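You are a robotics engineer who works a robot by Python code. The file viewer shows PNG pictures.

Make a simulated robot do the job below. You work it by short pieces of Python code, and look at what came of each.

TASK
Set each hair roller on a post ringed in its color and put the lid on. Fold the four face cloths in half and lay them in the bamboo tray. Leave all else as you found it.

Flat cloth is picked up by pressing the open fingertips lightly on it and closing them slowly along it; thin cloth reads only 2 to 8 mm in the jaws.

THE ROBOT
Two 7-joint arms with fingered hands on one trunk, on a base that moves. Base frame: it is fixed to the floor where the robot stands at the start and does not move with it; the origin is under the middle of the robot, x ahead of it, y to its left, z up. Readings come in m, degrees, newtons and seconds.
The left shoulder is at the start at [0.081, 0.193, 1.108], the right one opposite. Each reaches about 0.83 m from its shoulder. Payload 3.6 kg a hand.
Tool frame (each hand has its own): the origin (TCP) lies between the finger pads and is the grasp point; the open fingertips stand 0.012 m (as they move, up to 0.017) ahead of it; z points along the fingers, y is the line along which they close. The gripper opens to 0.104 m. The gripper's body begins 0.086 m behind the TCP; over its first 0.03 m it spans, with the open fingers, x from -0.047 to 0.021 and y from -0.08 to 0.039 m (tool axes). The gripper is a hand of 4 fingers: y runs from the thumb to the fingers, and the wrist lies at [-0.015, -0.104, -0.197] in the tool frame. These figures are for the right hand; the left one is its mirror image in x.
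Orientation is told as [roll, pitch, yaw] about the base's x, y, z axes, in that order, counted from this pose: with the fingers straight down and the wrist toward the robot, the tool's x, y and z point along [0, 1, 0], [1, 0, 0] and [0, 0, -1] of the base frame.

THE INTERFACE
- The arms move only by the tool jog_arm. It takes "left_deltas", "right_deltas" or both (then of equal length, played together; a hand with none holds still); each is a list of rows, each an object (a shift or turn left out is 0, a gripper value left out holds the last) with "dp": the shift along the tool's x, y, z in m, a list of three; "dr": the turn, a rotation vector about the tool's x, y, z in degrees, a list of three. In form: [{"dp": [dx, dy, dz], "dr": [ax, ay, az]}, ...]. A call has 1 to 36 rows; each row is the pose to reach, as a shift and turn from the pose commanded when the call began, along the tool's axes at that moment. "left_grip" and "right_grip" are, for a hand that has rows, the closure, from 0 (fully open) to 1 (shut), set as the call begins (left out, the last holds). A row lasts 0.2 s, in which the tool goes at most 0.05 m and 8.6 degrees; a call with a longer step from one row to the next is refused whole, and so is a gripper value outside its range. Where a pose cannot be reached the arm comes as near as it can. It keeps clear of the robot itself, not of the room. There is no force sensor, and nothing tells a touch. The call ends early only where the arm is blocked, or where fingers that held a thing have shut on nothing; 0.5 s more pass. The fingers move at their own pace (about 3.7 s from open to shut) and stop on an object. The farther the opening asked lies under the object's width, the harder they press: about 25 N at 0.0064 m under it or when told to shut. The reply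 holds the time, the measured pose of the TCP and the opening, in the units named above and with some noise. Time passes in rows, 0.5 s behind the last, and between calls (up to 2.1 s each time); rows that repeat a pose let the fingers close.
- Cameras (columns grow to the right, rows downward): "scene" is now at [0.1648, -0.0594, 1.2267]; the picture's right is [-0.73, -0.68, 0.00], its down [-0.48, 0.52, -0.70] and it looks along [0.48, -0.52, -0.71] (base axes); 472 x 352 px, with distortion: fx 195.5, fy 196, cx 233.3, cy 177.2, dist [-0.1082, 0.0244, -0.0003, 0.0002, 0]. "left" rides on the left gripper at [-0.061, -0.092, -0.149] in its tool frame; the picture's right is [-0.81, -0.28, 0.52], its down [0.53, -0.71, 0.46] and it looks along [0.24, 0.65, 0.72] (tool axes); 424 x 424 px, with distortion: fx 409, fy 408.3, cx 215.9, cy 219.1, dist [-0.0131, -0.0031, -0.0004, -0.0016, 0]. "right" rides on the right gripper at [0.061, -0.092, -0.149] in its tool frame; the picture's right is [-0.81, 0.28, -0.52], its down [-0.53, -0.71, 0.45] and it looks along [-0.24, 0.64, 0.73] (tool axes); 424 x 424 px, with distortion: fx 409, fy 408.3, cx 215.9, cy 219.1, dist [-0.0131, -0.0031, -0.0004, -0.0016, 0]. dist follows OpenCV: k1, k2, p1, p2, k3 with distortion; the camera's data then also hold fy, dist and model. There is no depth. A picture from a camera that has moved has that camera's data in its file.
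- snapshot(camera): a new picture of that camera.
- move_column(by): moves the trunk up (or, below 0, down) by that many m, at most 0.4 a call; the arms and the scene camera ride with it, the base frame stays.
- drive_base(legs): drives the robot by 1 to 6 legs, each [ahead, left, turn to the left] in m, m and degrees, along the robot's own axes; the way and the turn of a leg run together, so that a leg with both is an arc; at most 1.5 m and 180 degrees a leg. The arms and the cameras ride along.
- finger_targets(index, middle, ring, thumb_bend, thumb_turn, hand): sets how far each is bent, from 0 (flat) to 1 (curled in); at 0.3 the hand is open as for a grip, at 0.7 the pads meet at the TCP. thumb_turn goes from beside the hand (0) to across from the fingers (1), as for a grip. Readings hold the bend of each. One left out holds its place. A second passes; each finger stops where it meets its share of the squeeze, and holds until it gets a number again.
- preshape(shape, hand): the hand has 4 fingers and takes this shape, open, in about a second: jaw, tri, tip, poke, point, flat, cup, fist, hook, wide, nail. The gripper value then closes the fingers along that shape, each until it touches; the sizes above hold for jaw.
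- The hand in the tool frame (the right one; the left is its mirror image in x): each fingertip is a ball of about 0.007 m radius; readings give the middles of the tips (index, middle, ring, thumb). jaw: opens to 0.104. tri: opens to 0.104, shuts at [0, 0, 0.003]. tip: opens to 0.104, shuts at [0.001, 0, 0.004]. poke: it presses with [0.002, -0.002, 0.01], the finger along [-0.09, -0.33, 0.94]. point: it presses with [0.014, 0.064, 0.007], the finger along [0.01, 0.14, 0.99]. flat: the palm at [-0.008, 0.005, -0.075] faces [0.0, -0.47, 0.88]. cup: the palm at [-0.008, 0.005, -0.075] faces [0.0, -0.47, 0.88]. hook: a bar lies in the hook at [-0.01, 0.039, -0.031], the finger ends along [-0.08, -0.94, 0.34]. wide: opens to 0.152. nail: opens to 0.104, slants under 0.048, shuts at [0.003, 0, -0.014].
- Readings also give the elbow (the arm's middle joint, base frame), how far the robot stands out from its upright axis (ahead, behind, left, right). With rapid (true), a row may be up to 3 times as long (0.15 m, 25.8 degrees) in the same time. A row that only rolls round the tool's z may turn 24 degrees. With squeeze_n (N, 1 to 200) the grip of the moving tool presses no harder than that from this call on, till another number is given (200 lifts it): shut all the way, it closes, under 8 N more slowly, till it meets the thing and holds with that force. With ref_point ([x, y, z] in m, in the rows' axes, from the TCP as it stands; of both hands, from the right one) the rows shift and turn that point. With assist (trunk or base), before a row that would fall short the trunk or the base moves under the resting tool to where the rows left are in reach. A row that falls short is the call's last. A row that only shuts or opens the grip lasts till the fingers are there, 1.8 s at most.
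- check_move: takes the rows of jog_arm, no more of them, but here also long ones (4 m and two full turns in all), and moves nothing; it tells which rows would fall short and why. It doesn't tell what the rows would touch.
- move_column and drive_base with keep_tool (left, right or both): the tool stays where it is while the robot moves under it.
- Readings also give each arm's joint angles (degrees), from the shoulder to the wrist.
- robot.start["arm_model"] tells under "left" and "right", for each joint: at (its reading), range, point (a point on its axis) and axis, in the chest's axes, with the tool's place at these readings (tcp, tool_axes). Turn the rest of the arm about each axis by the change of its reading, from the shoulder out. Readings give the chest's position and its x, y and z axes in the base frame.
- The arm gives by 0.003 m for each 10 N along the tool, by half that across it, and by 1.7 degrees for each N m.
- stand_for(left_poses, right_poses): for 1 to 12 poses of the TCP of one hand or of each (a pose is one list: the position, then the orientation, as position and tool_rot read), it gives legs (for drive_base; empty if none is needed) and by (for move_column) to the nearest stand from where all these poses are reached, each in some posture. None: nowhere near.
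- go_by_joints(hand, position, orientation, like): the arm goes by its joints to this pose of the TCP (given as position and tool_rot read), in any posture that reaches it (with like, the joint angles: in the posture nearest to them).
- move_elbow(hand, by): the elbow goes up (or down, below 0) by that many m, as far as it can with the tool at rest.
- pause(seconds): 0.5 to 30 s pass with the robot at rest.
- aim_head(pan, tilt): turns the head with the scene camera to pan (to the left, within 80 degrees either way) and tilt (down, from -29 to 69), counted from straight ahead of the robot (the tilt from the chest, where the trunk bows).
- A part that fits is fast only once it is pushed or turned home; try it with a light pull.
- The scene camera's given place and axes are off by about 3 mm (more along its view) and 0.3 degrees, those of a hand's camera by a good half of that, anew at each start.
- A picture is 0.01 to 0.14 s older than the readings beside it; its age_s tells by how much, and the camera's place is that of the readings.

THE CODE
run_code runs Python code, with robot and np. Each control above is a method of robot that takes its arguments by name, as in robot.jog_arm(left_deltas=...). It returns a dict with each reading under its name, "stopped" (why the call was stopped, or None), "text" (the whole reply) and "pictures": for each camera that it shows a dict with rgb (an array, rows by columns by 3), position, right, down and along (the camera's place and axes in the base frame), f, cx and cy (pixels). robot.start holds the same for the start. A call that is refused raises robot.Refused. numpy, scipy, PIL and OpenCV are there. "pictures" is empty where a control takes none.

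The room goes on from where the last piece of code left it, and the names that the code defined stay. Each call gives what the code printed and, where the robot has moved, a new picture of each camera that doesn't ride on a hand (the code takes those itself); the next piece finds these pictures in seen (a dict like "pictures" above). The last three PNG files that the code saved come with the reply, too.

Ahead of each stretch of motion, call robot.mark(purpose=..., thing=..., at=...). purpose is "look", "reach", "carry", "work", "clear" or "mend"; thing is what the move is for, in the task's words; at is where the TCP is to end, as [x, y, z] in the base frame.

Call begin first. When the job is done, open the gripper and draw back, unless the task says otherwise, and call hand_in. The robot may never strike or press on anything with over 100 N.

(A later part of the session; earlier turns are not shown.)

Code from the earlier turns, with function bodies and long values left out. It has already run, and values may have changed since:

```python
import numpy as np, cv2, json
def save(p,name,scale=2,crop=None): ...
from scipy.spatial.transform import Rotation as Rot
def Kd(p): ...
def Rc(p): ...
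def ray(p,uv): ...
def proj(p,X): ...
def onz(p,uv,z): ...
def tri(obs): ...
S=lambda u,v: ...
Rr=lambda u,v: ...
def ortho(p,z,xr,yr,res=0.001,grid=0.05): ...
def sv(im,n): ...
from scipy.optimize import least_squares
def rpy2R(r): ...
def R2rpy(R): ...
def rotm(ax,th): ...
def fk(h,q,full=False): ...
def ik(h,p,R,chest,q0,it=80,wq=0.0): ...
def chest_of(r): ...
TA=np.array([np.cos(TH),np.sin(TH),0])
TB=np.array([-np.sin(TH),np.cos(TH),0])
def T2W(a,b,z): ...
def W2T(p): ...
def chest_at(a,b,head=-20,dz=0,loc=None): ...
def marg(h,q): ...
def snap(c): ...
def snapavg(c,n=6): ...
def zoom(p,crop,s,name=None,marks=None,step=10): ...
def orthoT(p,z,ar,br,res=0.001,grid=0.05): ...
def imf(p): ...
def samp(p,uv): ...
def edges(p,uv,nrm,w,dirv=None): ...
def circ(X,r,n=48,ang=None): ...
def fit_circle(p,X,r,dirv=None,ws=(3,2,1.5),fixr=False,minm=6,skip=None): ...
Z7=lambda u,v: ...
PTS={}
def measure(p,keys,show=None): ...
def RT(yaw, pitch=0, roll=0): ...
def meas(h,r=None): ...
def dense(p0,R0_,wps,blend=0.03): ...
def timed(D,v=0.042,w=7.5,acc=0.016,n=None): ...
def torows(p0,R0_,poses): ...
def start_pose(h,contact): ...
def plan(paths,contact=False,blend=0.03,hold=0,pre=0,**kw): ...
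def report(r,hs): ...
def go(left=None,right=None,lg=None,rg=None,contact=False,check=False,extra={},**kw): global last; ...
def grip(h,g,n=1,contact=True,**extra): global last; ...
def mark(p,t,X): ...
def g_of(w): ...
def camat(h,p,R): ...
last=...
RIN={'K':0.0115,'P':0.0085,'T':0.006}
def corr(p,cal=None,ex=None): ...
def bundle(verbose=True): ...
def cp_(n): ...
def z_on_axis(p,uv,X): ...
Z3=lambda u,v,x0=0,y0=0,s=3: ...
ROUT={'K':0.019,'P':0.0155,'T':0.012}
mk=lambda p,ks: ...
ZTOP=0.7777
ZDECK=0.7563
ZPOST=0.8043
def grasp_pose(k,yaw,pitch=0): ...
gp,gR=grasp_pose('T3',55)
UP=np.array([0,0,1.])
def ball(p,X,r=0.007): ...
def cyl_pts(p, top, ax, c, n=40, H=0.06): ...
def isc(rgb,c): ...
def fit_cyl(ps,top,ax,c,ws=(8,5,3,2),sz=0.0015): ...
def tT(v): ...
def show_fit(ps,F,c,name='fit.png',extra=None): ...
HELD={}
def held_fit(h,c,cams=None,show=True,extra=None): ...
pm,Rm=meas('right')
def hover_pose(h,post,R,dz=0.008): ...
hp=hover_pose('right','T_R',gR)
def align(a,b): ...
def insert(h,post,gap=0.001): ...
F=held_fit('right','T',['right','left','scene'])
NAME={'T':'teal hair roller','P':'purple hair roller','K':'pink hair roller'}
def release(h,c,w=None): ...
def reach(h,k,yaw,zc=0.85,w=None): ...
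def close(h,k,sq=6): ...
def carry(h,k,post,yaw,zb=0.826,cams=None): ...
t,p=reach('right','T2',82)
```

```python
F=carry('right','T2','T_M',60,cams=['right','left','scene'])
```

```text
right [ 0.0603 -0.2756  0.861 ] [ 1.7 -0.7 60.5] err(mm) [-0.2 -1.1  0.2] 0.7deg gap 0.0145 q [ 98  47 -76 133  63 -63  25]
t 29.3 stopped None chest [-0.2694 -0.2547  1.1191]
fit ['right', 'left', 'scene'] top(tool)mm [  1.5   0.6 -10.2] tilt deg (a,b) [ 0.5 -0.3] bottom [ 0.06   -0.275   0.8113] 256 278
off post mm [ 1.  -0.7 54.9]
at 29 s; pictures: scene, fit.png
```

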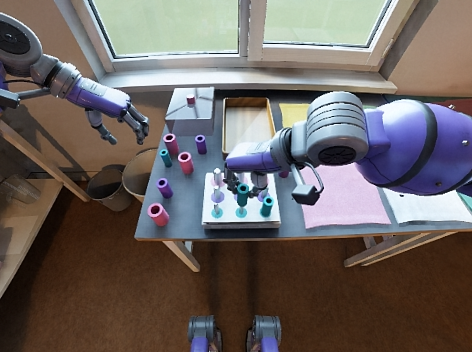

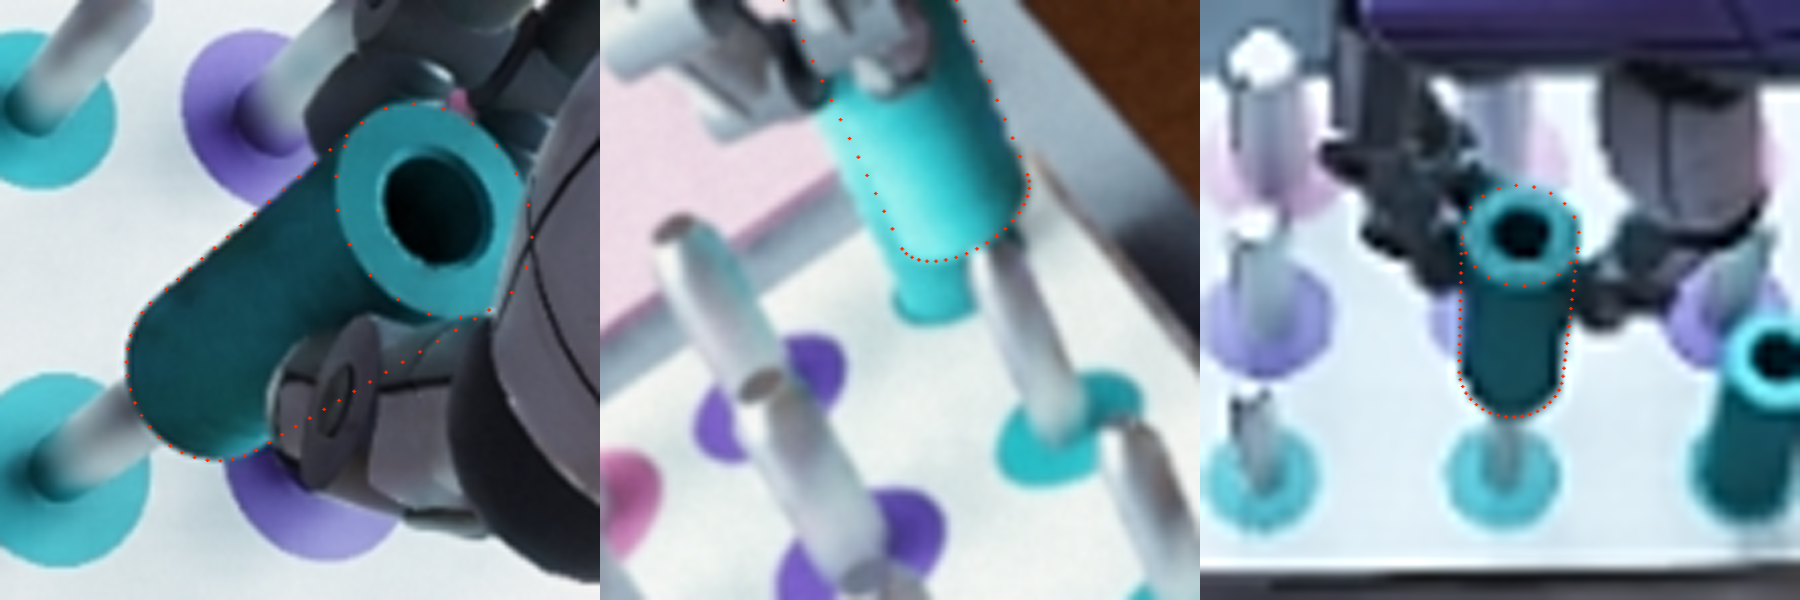

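```python
def seat(h,post):
    p=corr(snapavg(h,3));X=np.r_[PTS['ring'+post][:2],ZDECK+0.06];c=post[0]
    f=fit_circle(p,X,RIN[c]+0.0005,dirv=(1,1,1),ws=(6,4,2));d=(W2T(f['X'])-W2T(X))*1000
    print('seat: top off mm',d.round(1),f['n'],round(f['r'],4))
    ctr=proj(p,X-0.03*UP);x0=int(np.clip(ctr[0]-100,0,224));y0=int(np.clip(ctr[1]-100,0,224))
    zoom(p,(x0,y0,x0+200,y0+200),3,'seat.png',[proj(p,cyl_pts(p,X,-UP,c)[0][::2])],step=0)
    return np.abs(d[:2]).max()<2.5
insert('right','T_M',0.0015)
if seat('right','T_M'):
    release('right','T')
    t,p=reach('right','P3',75);save(p,'right.png',2)
    if np.abs(t[:2]).max()<0.003: close('right','P3',8)
```

```text
right [ 0.0603 -0.2752  0.8074] [ 2.  -1.  60.5] err(mm) [ 0.5  0.  -0.1] 0.4deg gap 0.0145 q [ 91  47 -79 130  55 -58  23]
t 30.9 stopped None chest [-0.2693 -0.2547  1.1191]
seat: top off mm [1.1 0.2 0. ] 37 0.0061
right [ 0.0604 -0.2752  0.8079] [ 2.  -1.1 60.5] err(mm) [ 0.7 -0.   0.4] 0.4deg gap 0.0362 q [ 91  47 -79 130  55 -58  23]
t 32.3 stopped None chest [-0.2693 -0.2547  1.1191]
[[0.0094, 0.0261, 0.0042], [-0.0088, 0.0262, 0.004], [-0.0252, -0.0071, -0.056], [-0.0004, -0.0266, 0.003]]
right [ 0.2042 -0.4128  0.7672] [-0.  -0.1 74.7] err(mm) [-1.1 -0.1 -1.1] 0.3deg gap 0.05 q [ 93  49 -73  88  98 -56 -48]
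t 35.1 stopped None chest [-0.2693 -0.2547  1.119 ]
roller in tool mm [ -0.7   2.  -10.5] 36 0.009368868763580568
right [ 0.2043 -0.4127  0.7676] [-0.  -0.1 74.7] err(mm) [-1.  -0.1 -0.7] 0.3deg gap 0.024 q [ 93  49 -73  88  98 -56 -48]
t 37.0 stopped None chest [-0.2693 -0.2547  1.119 ]
[[0.0093, 0.0195, 0.0046], [-0.0095, 0.0186, 0.0038], [-0.0249, -0.0063, -0.0617], [0.0, -0.0198, 0.003]]
fit right top(tool)mm [ -0.    1.7 -11.1] tilt deg (a,b) [ 0.6 -1. ] bottom [ 0.2054 -0.4122  0.7187] 86 91
at 37 s; pictures: scene, seat.png, right.png, fit.png
```

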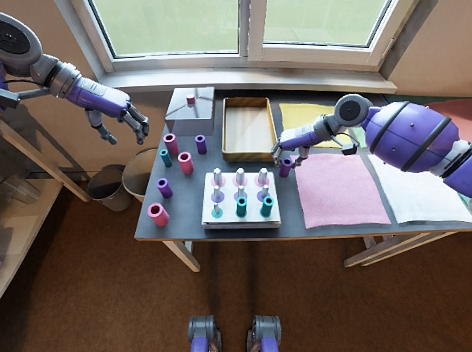

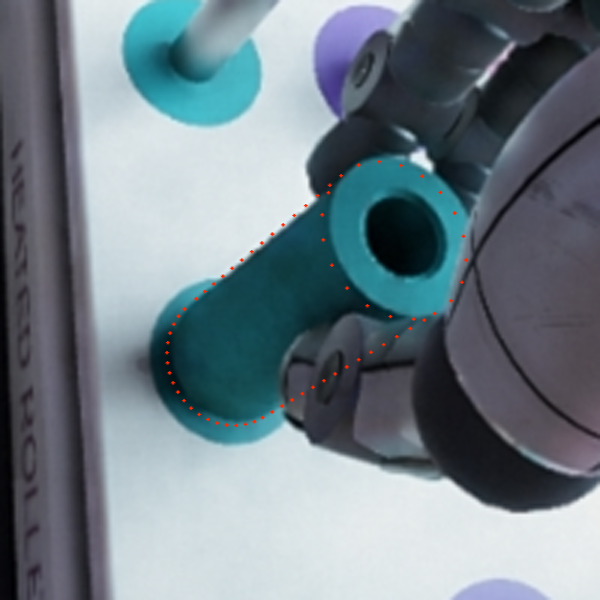

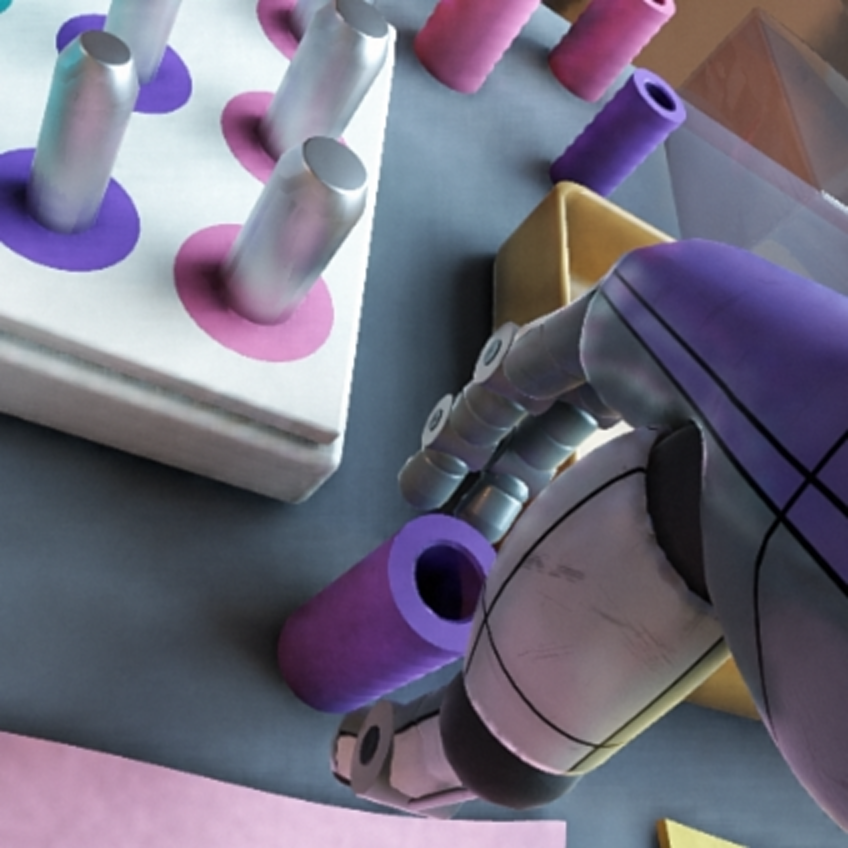

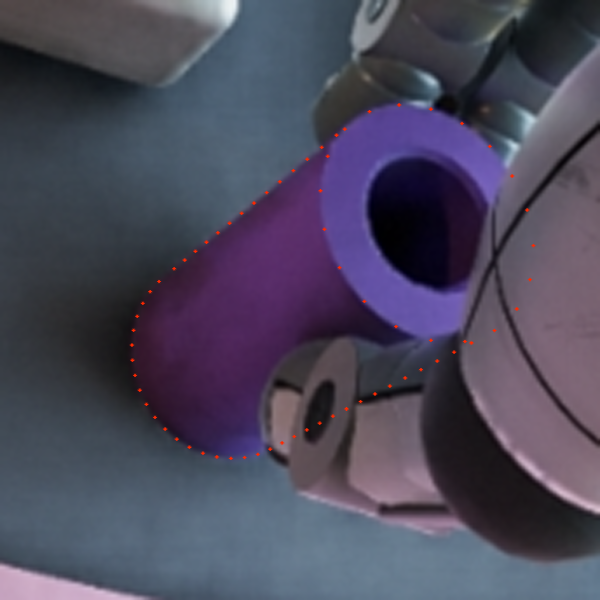

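```python
def place(h,k,post,yaw,cams,**kw):
    F=carry(h,k,post,yaw,cams=cams,**kw)
    d=F['bot']-PTS['ring'+post]
    if np.abs(d[:2]).max()<0.004 and F['n']>0.6*F['N'] and abs(F['bot'][2]-ZPOST-0.008)<0.004:
        insert(h,post,0.0015);return seat(h,post)
    return False
ok=place('right','P3','P_R',60,['right','left','scene']);print(ok)
```

```text
right [ 0.1043 -0.3358  0.8614] [ 1.1 -0.6 60.2] err(mm) [0.1 0.8 0.2] 0.4deg gap 0.0235 q [100  56 -75 126  74 -57   8]
t 39.1 stopped None chest [-0.2693 -0.2547  1.1189]
fit ['right', 'left', 'scene'] top(tool)mm [  0.1   1.7 -11. ] tilt deg (a,b) [ 0.9 -0.7] bottom [ 0.1062 -0.3352  0.8125] 206 234
off post mm [ 1.   0.1 56.1]
right [ 0.1046 -0.337   0.8069] [ 2.4 -0.9 60.2] err(mm) [ 0.5 -0.5  0.1] 0.2deg gap 0.0235 q [ 94  55 -77 122  70 -51   5]
t 41.0 stopped None chest [-0.2693 -0.2547  1.1189]
seat: top off mm [ 1.  -0.2  0. ] 40 0.0086
True
at 41 s; pictures: scene, fit.png, seat.png
```

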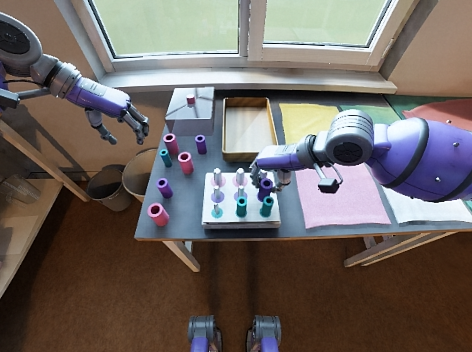

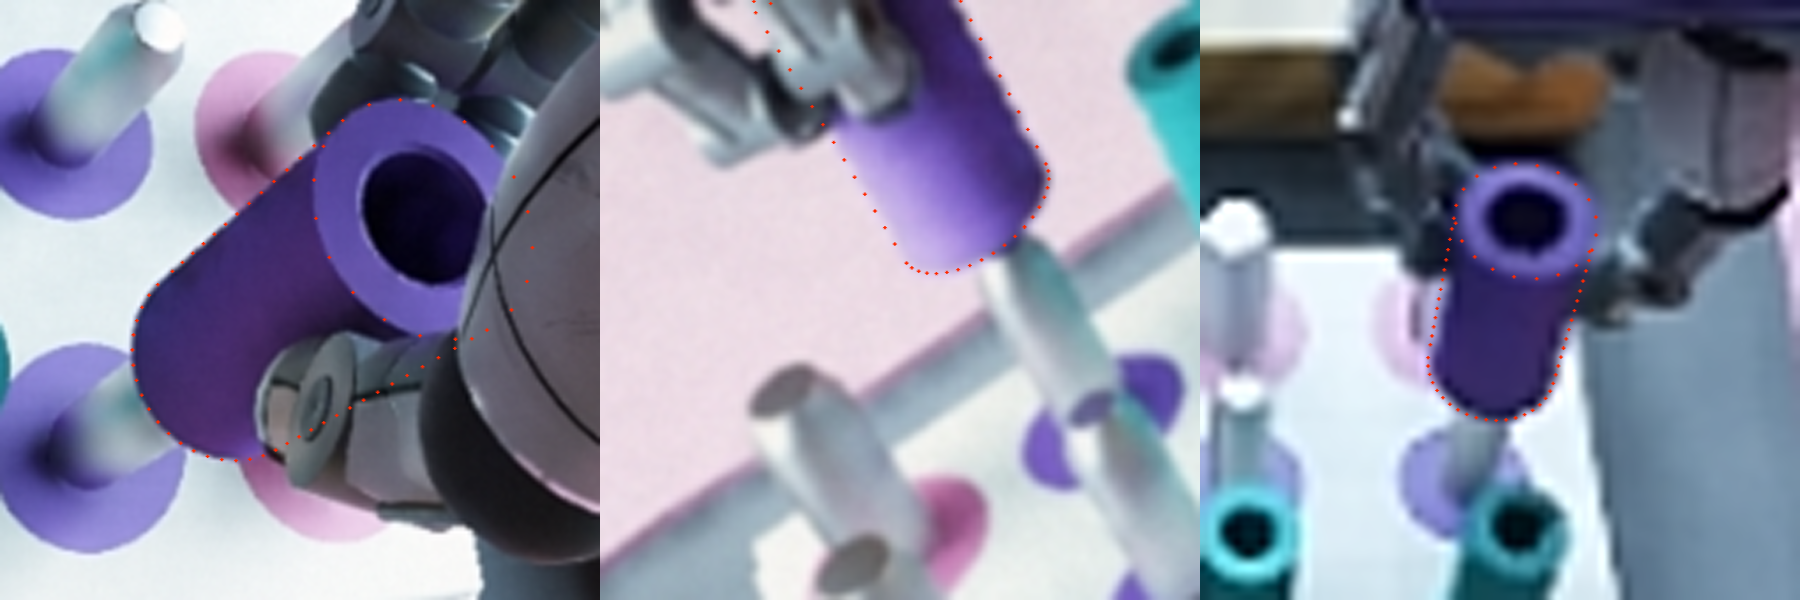

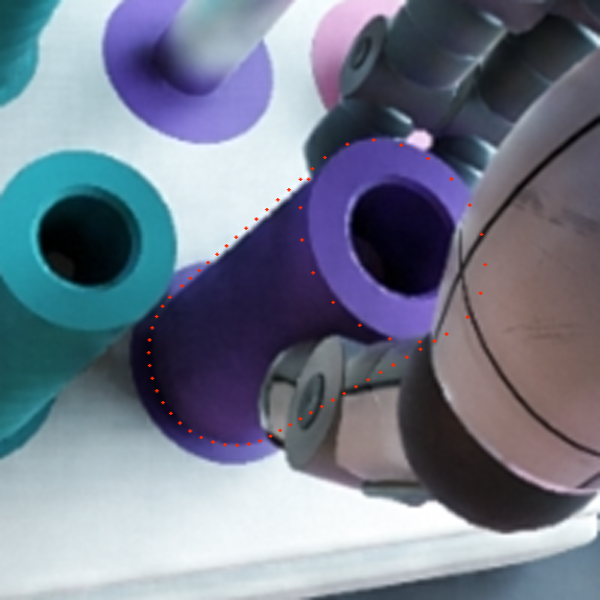

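```python
release('right','P')
pm,Rm=meas('right');gp,gR=grasp_pose('T1',-57)
mark('reach',NAME['T'],gp)
go(right=[(np.r_[pm[:2],0.875],Rm),(T2W(0.15,-0.57,0.915),RT(78))],left=[(np.r_[gp[:2],0.85],gR),(gp+0.0006*UP,gR,0.02)],lg=g_of(0.044),blend=0.03)
def centred(h,k):
    p=corr(snapavg(h,3));pm,Rm=meas(h)
    f=fit_circle(p,PTS[k],RIN[k[0]],dirv=(1,1,1),ws=(6,4,2));t=Rm.T@(f['X']-pm)
    print('roller in tool mm',(t*1000).round(1),f['n'],f['r']);return t,p
t,p=centred('left','T1');save(p,'left.png',2)
save(snapavg('right',3),'right.png',2)
if np.abs(t[:2]).max()<0.003: close('left','T1',8)
```

```text
right [ 0.1045 -0.337   0.8068] [ 2.3 -0.9 60.2] err(mm) [ 0.4 -0.5  0. ] 0.1deg gap 0.0435 q [ 93  55 -77 122  69 -51   6]
t 42.4 stopped None chest [-0.2693 -0.2547  1.1189]
[[0.0078, 0.0305, 0.004], [-0.0091, 0.0288, 0.0047], [-0.0245, -0.0069, -0.0559], [0.0, -0.0312, 0.0024]]
left [ 0.2463 -0.0443  0.7685] [  0.    0.  -57.3] err(mm) [0.2 0.1 0.2] 0.3deg gap 0.0432 q [100  53 -83  83 100 -46 -38]
right [ 0.1486 -0.5695  0.9157] [ 0.1 -0.1 77.8] err(mm) [-1.4  0.5  0.7] 0.2deg gap 0.044 q [102  72 -63  93 116 -78 -61]
t 44.8 stopped None chest [-0.2696 -0.2547  1.1196]
roller in tool mm [ 0.7  1.3 -9.2] 46 0.006699963332499337
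left [ 0.2462 -0.0442  0.7687] [  0.    0.1 -57.3] err(mm) [0.  0.2 0.4] 0.3deg gap 0.0145 q [100  54 -83  83 100 -46 -38]
t 46.7 stopped None chest [-0.2694 -0.2547  1.1196]
[[-0.01, 0.0146, 0.005], [0.0089, 0.0128, 0.0044], [0.0251, -0.0071, -0.0602], [-0.0002, -0.0178, 0.0031]]
fit left top(tool)mm [ 0.3 -0.3 -9.4] tilt deg (a,b) [0.2 0.2] bottom [ 0.2464 -0.0436  0.7181] 81 95
at 47 s; pictures: scene, left.png, right.png, fit.png
```

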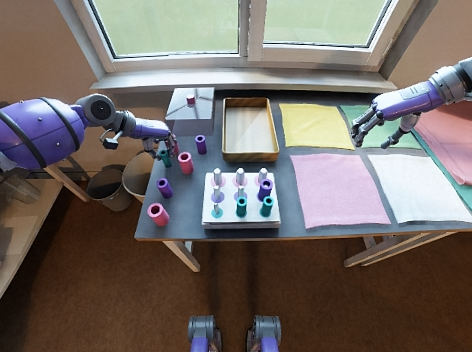

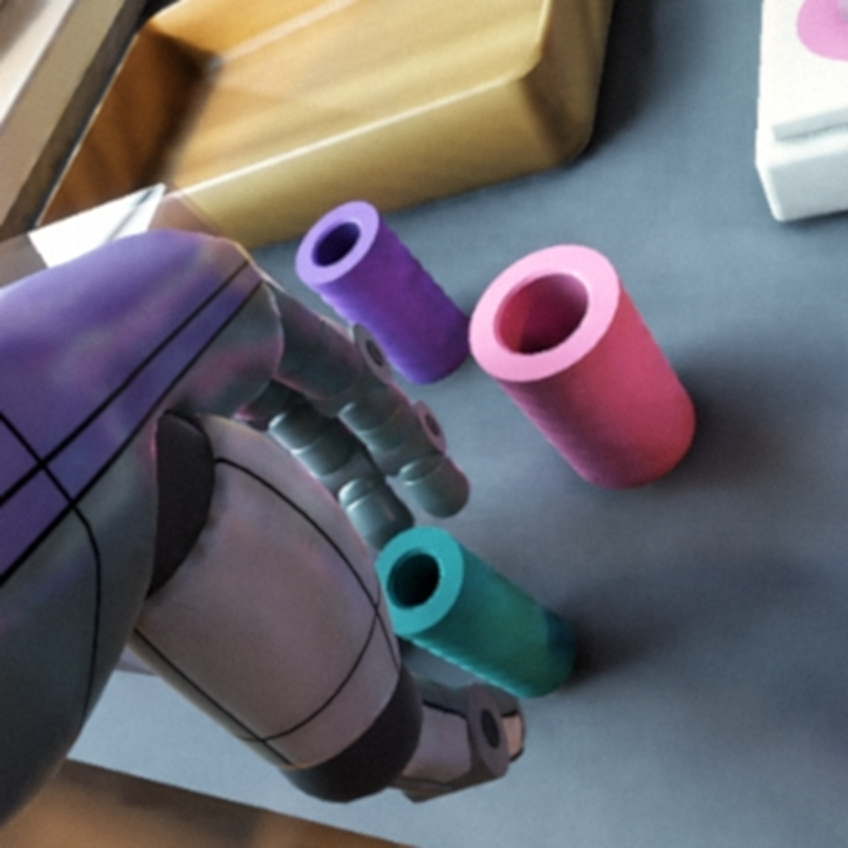

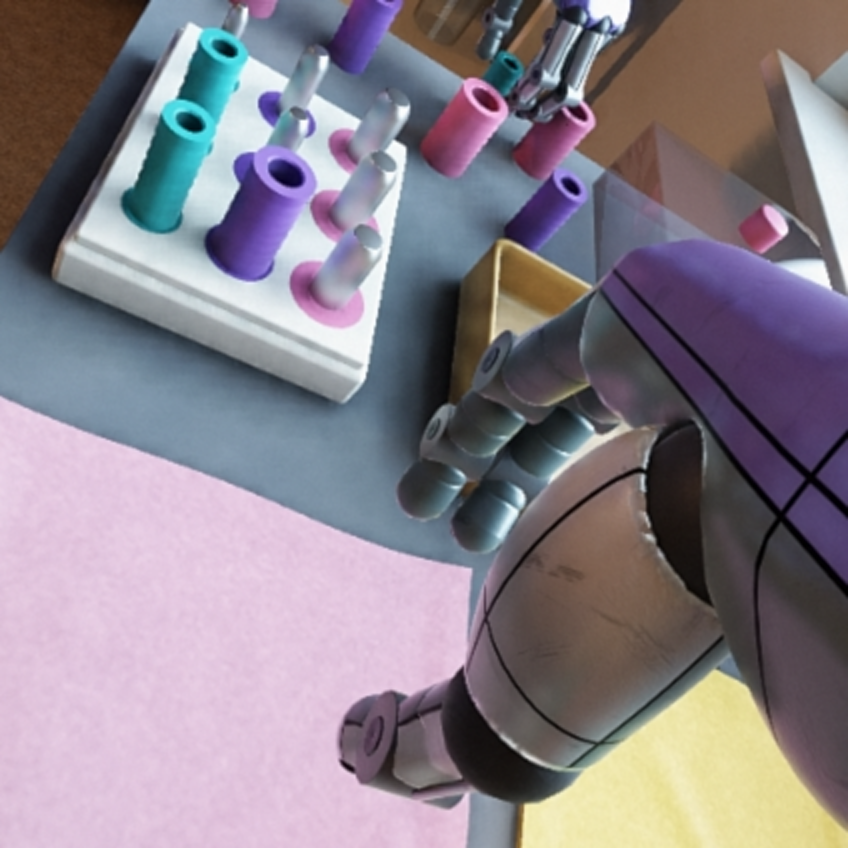

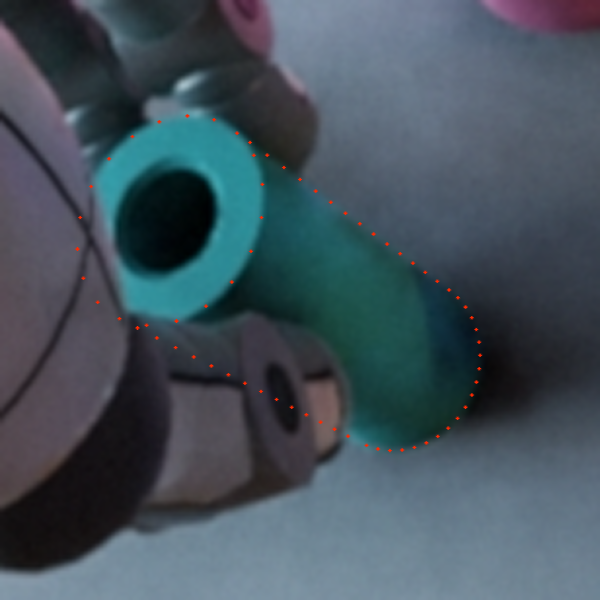

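```python
ok=place('left','T1','T_L',-50,['left','right','scene'],zb=0.818);print(ok)
```

```text
left [ 0.0597 -0.2139  0.8619] [ -0.2  -0.1 -49.7] err(mm) [ 0.9 -0.3 -1. ] 0.3deg gap 0.0145 q [108  52 -87 139  54 -63  44]
t 49.6 stopped None chest [-0.2693 -0.2548  1.1187]
fit ['left', 'right', 'scene'] top(tool)mm [  0.4  -0.9 -10.2] tilt deg (a,b) [ 0.1 -0.5] bottom [ 0.0595 -0.2134  0.8121] 181 223
off post mm [ 0.7 -0.3 55.8]
left [ 0.0591 -0.2144  0.8075] [  0.2   0.2 -49.6] err(mm) [ 0.  -0.3 -0. ] 0.2deg gap 0.0145 q [102  51 -91 136  44 -59  44]
t 51.2 stopped None chest [-0.2692 -0.2547  1.1186]
seat: top off mm [ 1.2 -0.7  0. ] 42 0.0067
True
at 51 s; pictures: scene, fit.png, seat.png
```

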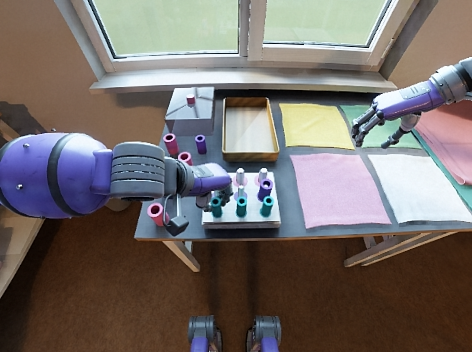

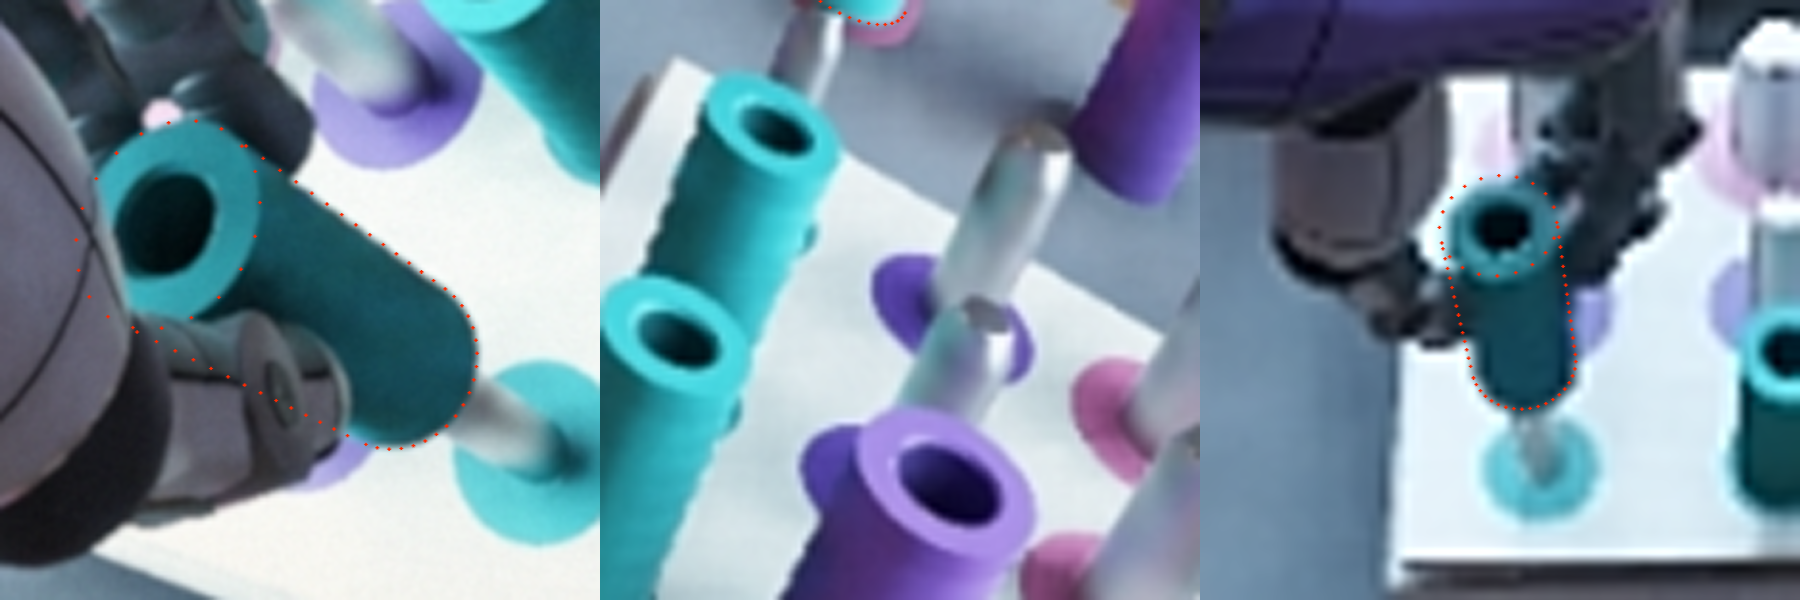

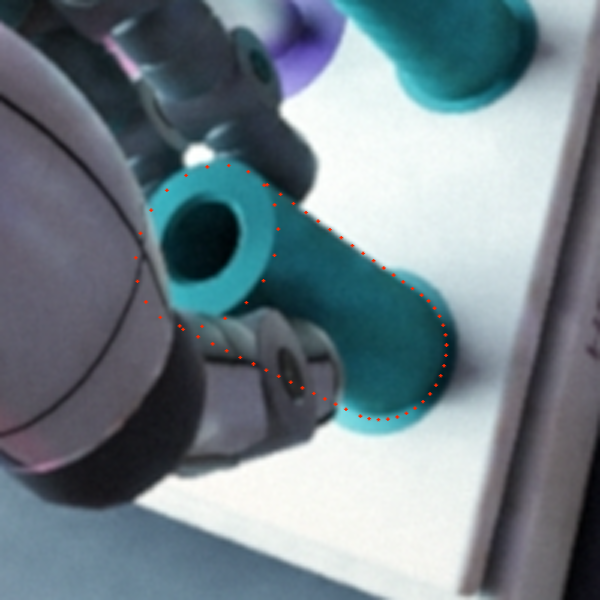

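```python
def cycle(prev,k,yg,post,yp,zb=0.828):
    release('left',prev)
    t,p=reach('left',k,yg)
    if np.abs(t[:2]).max()>0.0035: save(p,'left.png',2);return False
    F=close('left',k,8)
    if last['left_finger_gap']<2*ROUT[k[0]]-0.013 or F['n']<0.6*F['N']: return False
    return place('left',k,post,yp,['left','right','scene'],zb=zb)
print(cycle('T','P1',-55,'P_M',-46))
```

```text
left [ 0.0589 -0.2143  0.8077] [  0.2   0.2 -49.6] err(mm) [-0.1 -0.2  0.2] 0.2deg gap 0.0365 q [101  51 -91 136  44 -59  44]
t 52.5 stopped None chest [-0.2693 -0.2547  1.1186]
[[-0.0088, 0.0262, 0.0039], [0.0081, 0.0254, 0.0036], [0.0244, -0.007, -0.0555], [0.0005, -0.028, 0.0026]]
left [ 0.1365 -0.0615  0.7681] [ -0.1   0.3 -55.2] err(mm) [ 0.1 -0.1 -0.2] 0.4deg gap 0.048 q [102  68 -93 113  82 -37 -12]
t 55.1 stopped None chest [-0.2692 -0.2546  1.1181]
roller in tool mm [ 0.1  0.4 -9.6] 37 0.00849153153694963
left [ 0.1366 -0.0615  0.7683] [ -0.1   0.4 -55.2] err(mm) [ 0.2 -0.   0. ] 0.5deg gap 0.0217 q [102  68 -93 113  82 -37 -12]
t 56.8 stopped None chest [-0.2691 -0.2547  1.1181]
[[-0.0097, 0.018, 0.0047], [0.0078, 0.0176, 0.004], [0.0245, -0.007, -0.0603], [0.0001, -0.0225, 0.0029]]
fit left top(tool)mm [ 0.2 -0.1 -9.8] tilt deg (a,b) [0.2 0.4] bottom [ 0.137  -0.0609  0.7181] 84 88
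left [ 0.1047 -0.2744  0.8625] [ -0.4   0.1 -46.2] err(mm) [-0.2 -0.1 -0. ] 0.3deg gap 0.0215 q [112  37 -89 126  54 -65  50]
t 59.5 stopped None chest [-0.2692 -0.2547  1.1182]
fit ['left', 'right', 'scene'] top(tool)mm [  0.6  -0.3 -10.7] tilt deg (a,b) [-0.6 -0.1] bottom [ 0.1043 -0.2739  0.8132] 181 208
off post mm [-0.7  0.2 56.9]
left [ 0.1051 -0.2745  0.8072] [ -0.1  -0.2 -46.2] err(mm) [0.3 0.3 0.1] 0.2deg gap 0.0215 q [105  37 -92 124  44 -61  50]
t 61.1 stopped None chest [-0.2692 -0.2547  1.1182]
seat: top off mm [1.  0.2 0. ] 35 0.0085
True
at 61 s; pictures: scene, fit.png, seat.png
```

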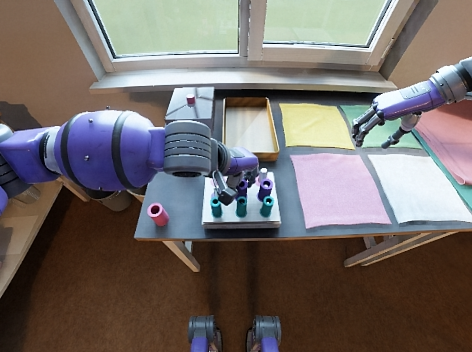

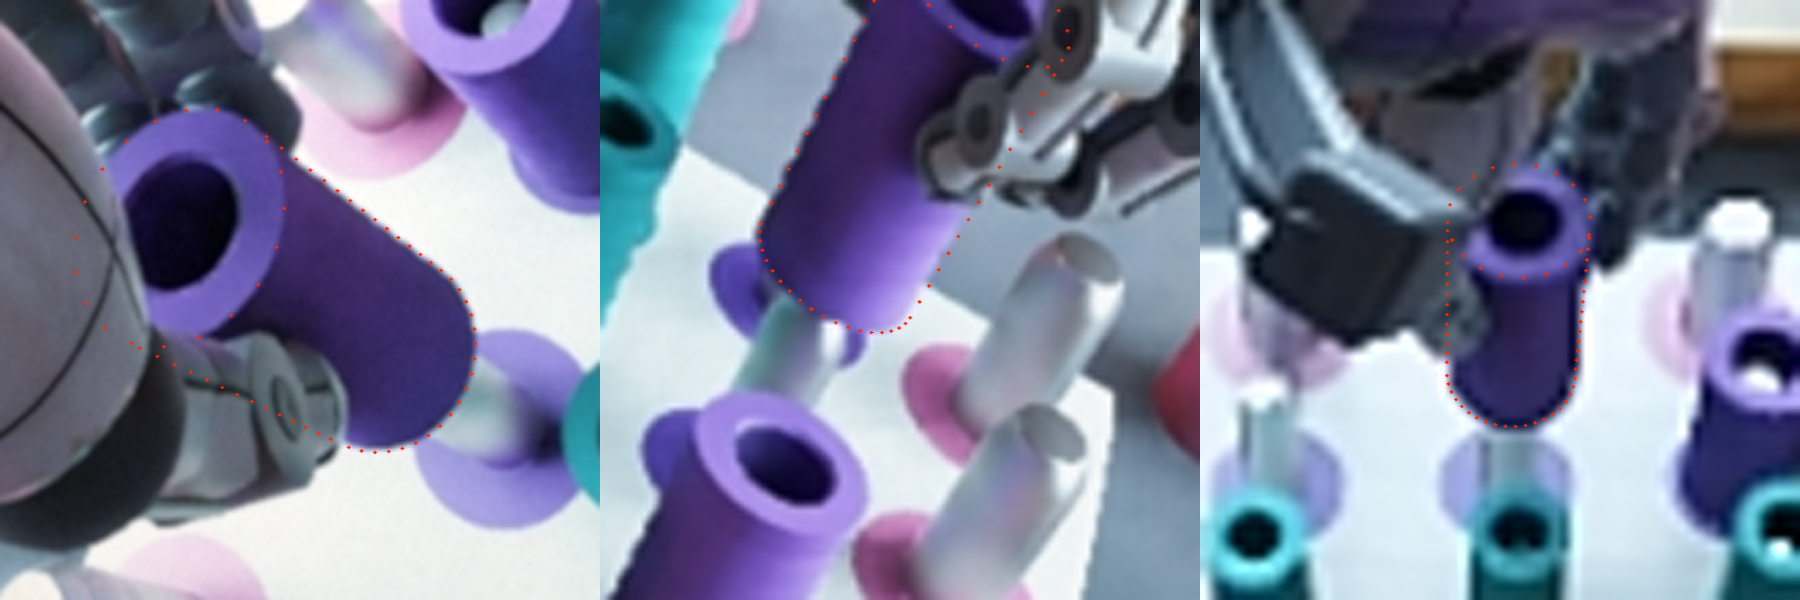

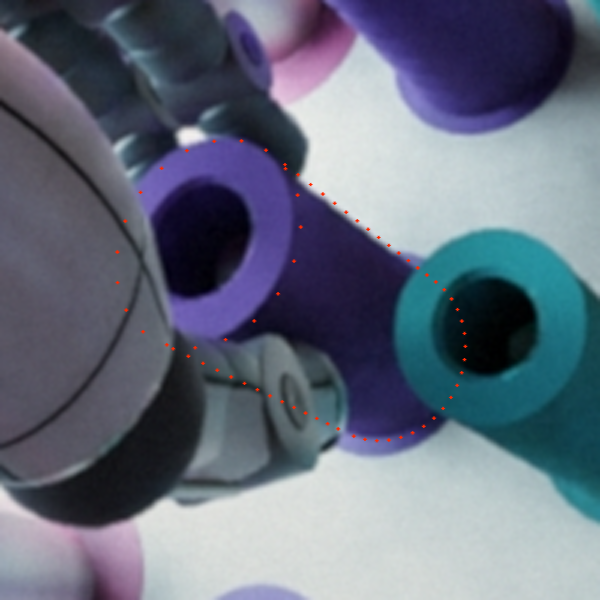

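```python
print(cycle('P','P2',-78,'P_L',-46))
```

```text
left [ 0.105  -0.2744  0.8075] [ -0.1  -0.2 -46.2] err(mm) [0.2 0.3 0.4] 0.2deg gap 0.0447 q [105  37 -92 124  44 -61  50]
t 62.4 stopped None chest [-0.2692 -0.2547  1.1182]
[[-0.0093, 0.0296, 0.0043], [0.0084, 0.0292, 0.0041], [0.0251, -0.0073, -0.0572], [-0.0004, -0.0311, 0.0028]]
left [ 0.303  -0.1495  0.7682] [  0.1  -0.2 -77.9] err(mm) [-0.6  0.7 -0.1] 0.2deg gap 0.05 q [104  27 -80  52 110 -60 -64]
t 65.2 stopped None chest [-0.2691 -0.2547  1.1181]
roller in tool mm [-0.   1.3 -9.5] 40 0.008470197248994152
left [ 0.3028 -0.1496  0.7683] [  0.1  -0.2 -78. ] err(mm) [-0.8  0.6  0. ] 0.2deg gap 0.0235 q [104  27 -80  52 110 -60 -64]
t 67.1 stopped None chest [-0.2691 -0.2547  1.1181]
[[-0.009, 0.0162, 0.0035], [0.0095, 0.0177, 0.0029], [0.0255, -0.007, -0.0608], [0.0001, -0.0214, 0.0032]]
fit left top(tool)mm [  0.4  -0.3 -10.7] tilt deg (a,b) [ 2.1 -0.6] bottom [ 0.3053 -0.1498  0.7191] 82 88
left [ 0.1049 -0.2147  0.8616] [ -1.7   1.1 -46. ] err(mm) [ 0.3 -0.9 -0. ] 0.3deg gap 0.023 q [115  49 -92 129  60 -58  43]
t 69.5 stopped None chest [-0.2692 -0.2546  1.1186]
fit ['left', 'right', 'scene'] top(tool)mm [  0.7   0.  -11. ] tilt deg (a,b) [-1.8 -0.3] bottom [ 0.1038 -0.2144  0.8126] 199 215
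off post mm [-1.1 -1.3 56.3]
left [ 0.1045 -0.214   0.8069] [ -0.4  -0.2 -46. ] err(mm) [ 0.1 -0.3  0.1] 0.3deg gap 0.023 q [107  49 -95 128  47 -54  44]
t 71.3 stopped None chest [-0.2693 -0.2547  1.1186]
seat: top off mm [ 1.  -0.3  0. ] 37 0.0085
True
at 71 s; pictures: scene, fit.png, seat.png
```

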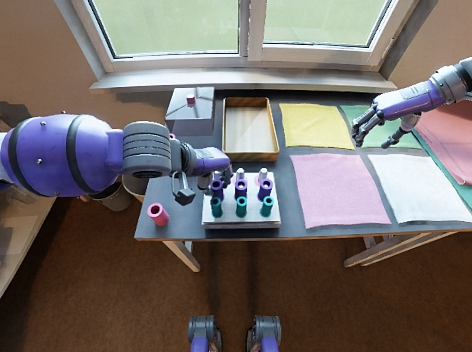

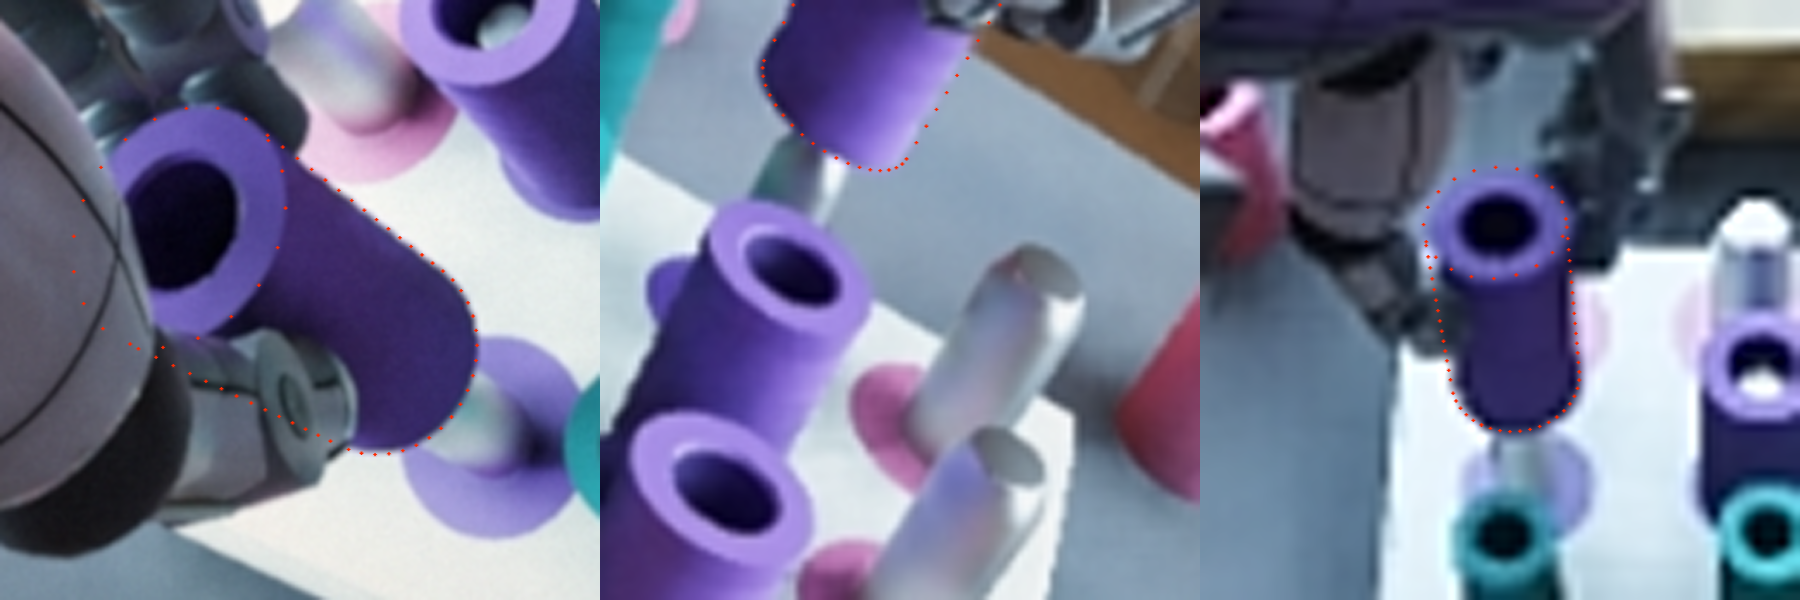

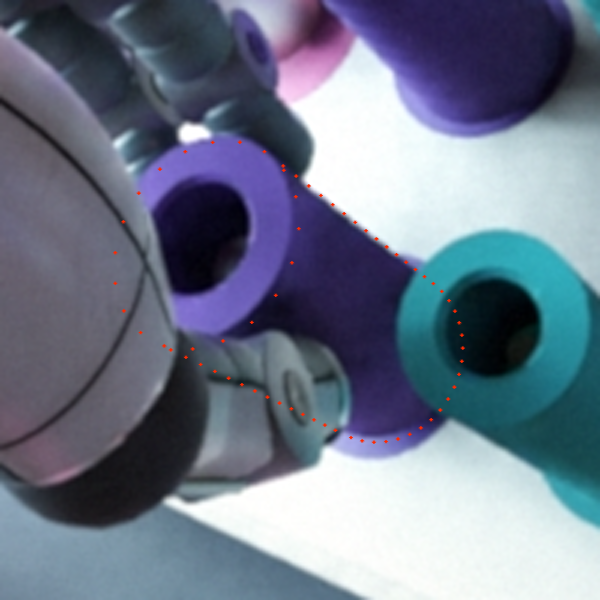

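```python
def cycle(prev,k,yg,post,yp,zb=0.828):
    release('left',prev,2*ROUT[prev]+0.011)
    t,p=reach('left',k,yg,w=2*ROUT[k[0]]+0.016)
    if np.abs(t[:2]).max()>0.0035: save(p,'left.png',2);return False
    F=close('left',k,8)
    if last['left_finger_gap']<2*ROUT[k[0]]-0.013 or F['n']<0.6*F['N']: return False
    return place('left',k,post,yp,['left','right','scene'],zb=zb)
print(cycle('P','K1',-58,'K_L',-47))
```

```text
left [ 0.1044 -0.2139  0.8073] [ -0.4  -0.2 -46. ] err(mm) [ 0.1 -0.2  0.5] 0.3deg gap 0.0408 q [107  49 -95 128  47 -54  44]
t 72.7 stopped None chest [-0.2693 -0.2547  1.1186]
[[-0.0092, 0.0275, 0.0038], [0.008, 0.0276, 0.0038], [0.0252, -0.0069, -0.0558], [-0.0004, -0.0295, 0.0032]]
left [ 0.0561 -0.0601  0.7682] [ -0.1   0.2 -58. ] err(mm) [-0.6 -0.1 -0.1] 0.2deg gap 0.0522 q [ 106   78 -103  128   73  -33   -6]
t 75.3 stopped None chest [-0.2692 -0.2546  1.1184]
roller in tool mm [ 0.8  0.4 -9.5] 46 0.011448632150473334
left [ 0.0562 -0.06    0.7687] [ -0.1   0.2 -58. ] err(mm) [-0.5  0.   0.4] 0.2deg gap 0.0305 q [ 106   79 -103  128   73  -33   -6]
t 77.0 stopped None chest [-0.2692 -0.2547  1.1184]
[[-0.0088, 0.0208, 0.0042], [0.009, 0.0217, 0.0036], [0.0245, -0.0069, -0.061], [0.0004, -0.0249, 0.0033]]
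fit left top(tool)mm [ 0.9 -0.6 -9.9] tilt deg (a,b) [-0.2  0.2] bottom [ 0.0564 -0.0588  0.7186] 87 88
left [ 0.1555 -0.2146  0.8628] [  0.5  -0.2 -46.9] err(mm) [ 0.8 -0.5  0.4] 0.5deg gap 0.031 q [118  46 -94 120  63 -54  35]
t 79.4 stopped None chest [-0.2692 -0.2546  1.1179]
fit ['left', 'right', 'scene'] top(tool)mm [  0.1  -0.6 -10.4] tilt deg (a,b) [1.7 1.1] bottom [ 0.1568 -0.2129  0.8132] 224 237
off post mm [ 1.9  0.1 56.9]
left [ 0.1545 -0.2135  0.8071] [ -1.5   0.2 -46.9] err(mm) [-0.5  0.2 -0.3] 0.0deg gap 0.0305 q [110  46 -95 116  58 -48  34]
t 81.2 stopped None chest [-0.269  -0.2548  1.1179]
seat: top off mm [-0.4  0.2  0. ] 39 0.0115
True
at 81 s; pictures: scene, fit.png, seat.png
```

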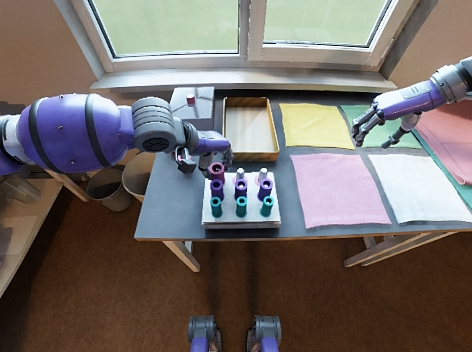

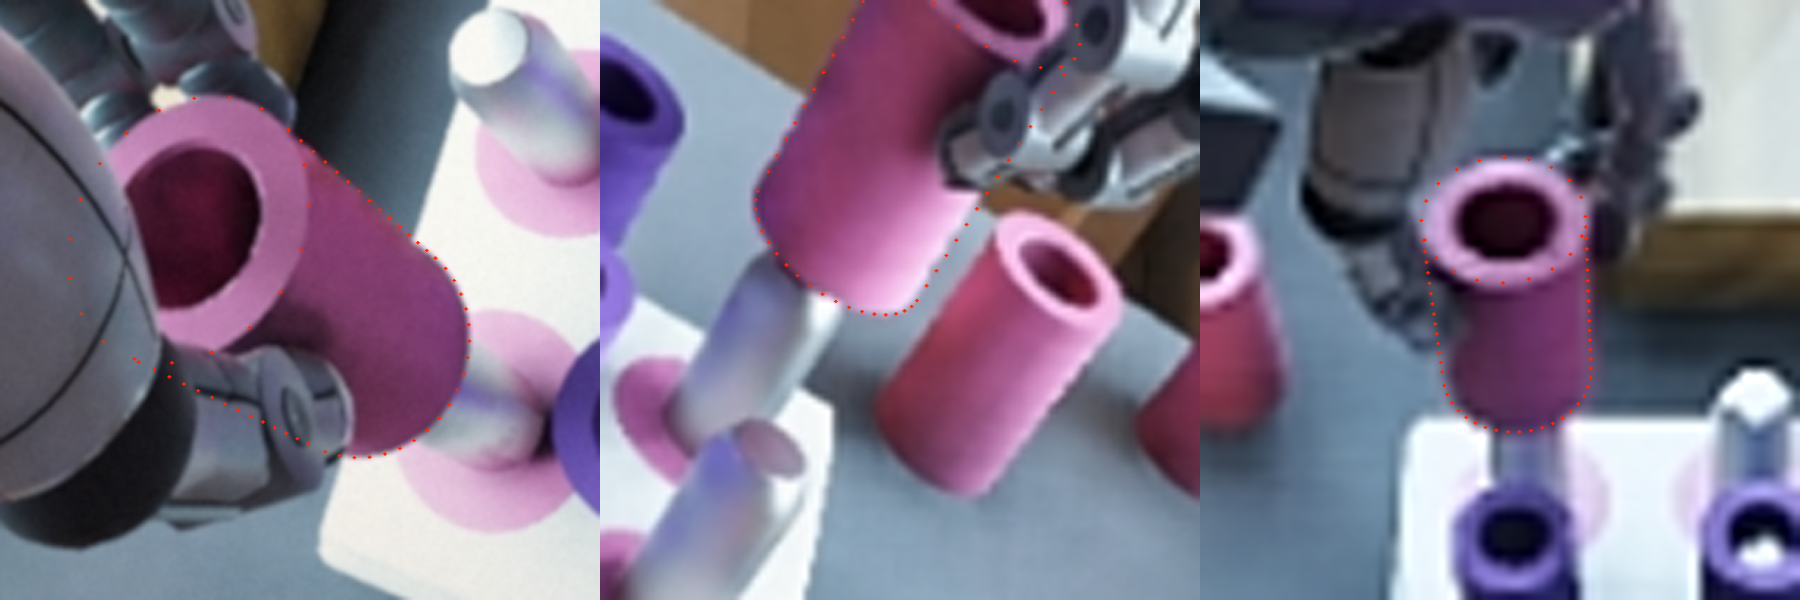

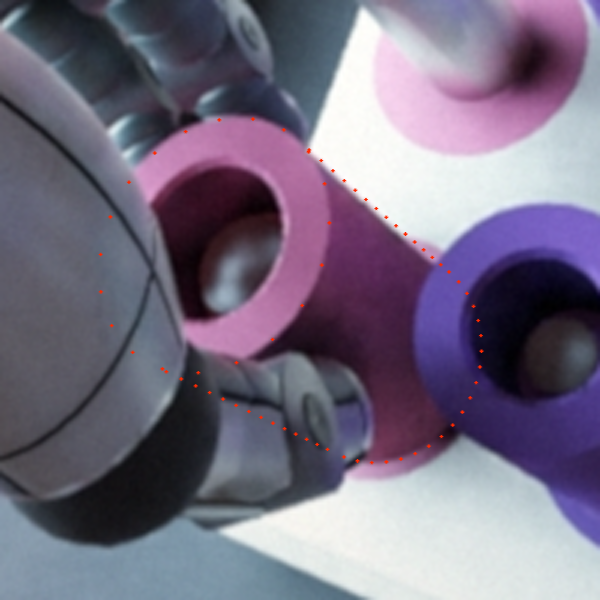

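```python
print(cycle('K','K3',-55,'K_M',-47,zb=0.83))
```

```text
left [ 0.1538 -0.2133  0.8069] [ -1.6   0.3 -46.9] err(mm) [-1.2  0.4 -0.5] 0.2deg gap 0.0485 q [110  46 -95 116  58 -48  34]
t 82.6 stopped None chest [-0.2692 -0.2547  1.1179]
[[-0.0087, 0.0319, 0.0035], [0.0095, 0.0309, 0.0038], [0.0252, -0.0078, -0.0561], [0.0007, -0.0337, 0.0022]]
left [ 0.2277 -0.1108  0.7678] [  0.1  -0.1 -55. ] err(mm) [ 0.5  0.2 -0.5] 0.1deg gap 0.0525 q [106  50 -94  93  89 -38 -16]
t 85.0 stopped None chest [-0.2693 -0.2547  1.1192]
roller in tool mm [-0.1  0.5 -9.9] 37 0.01148803170360213
left [ 0.2276 -0.1108  0.7683] [  0.1  -0.1 -55. ] err(mm) [0.4 0.2 0. ] 0.1deg gap 0.0285 q [106  51 -94  93  89 -38 -16]
t 86.7 stopped None chest [-0.2694 -0.2547  1.1192]
[[-0.0087, 0.0218, 0.0049], [0.009, 0.0209, 0.0039], [0.0248, -0.0058, -0.0595], [-0.0004, -0.0247, 0.003]]
fit left top(tool)mm [  0.2  -1.2 -10.7] tilt deg (a,b) [-0.1  0.3] bottom [ 0.2269 -0.1095  0.719 ] 89 89
left [ 0.1558 -0.2749  0.8619] [ -0.2  -0.6 -47.1] err(mm) [0.1 0.1 0.2] 0.3deg gap 0.0283 q [118  36 -95 115  60 -55  43]
t 89.2 stopped None chest [-0.2693 -0.2547  1.1189]
fit ['left', 'right', 'scene'] top(tool)mm [ -0.7  -1.4 -10.9] tilt deg (a,b) [1.3 1.2] bottom [ 0.1556 -0.273   0.8128] 225 260
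off post mm [ 0.6  1.  56.5]
left [ 0.1566 -0.2747  0.8072] [ -1.7  -0.2 -47.2] err(mm) [0.3 0.2 0.3] 0.5deg gap 0.0283 q [111  35 -97 112  54 -50  42]
t 91.1 stopped None chest [-0.2693 -0.2548  1.1188]
seat: top off mm [ 1.  -0.1  0. ] 37 0.0115
True
at 91 s; pictures: scene, fit.png, seat.png
```

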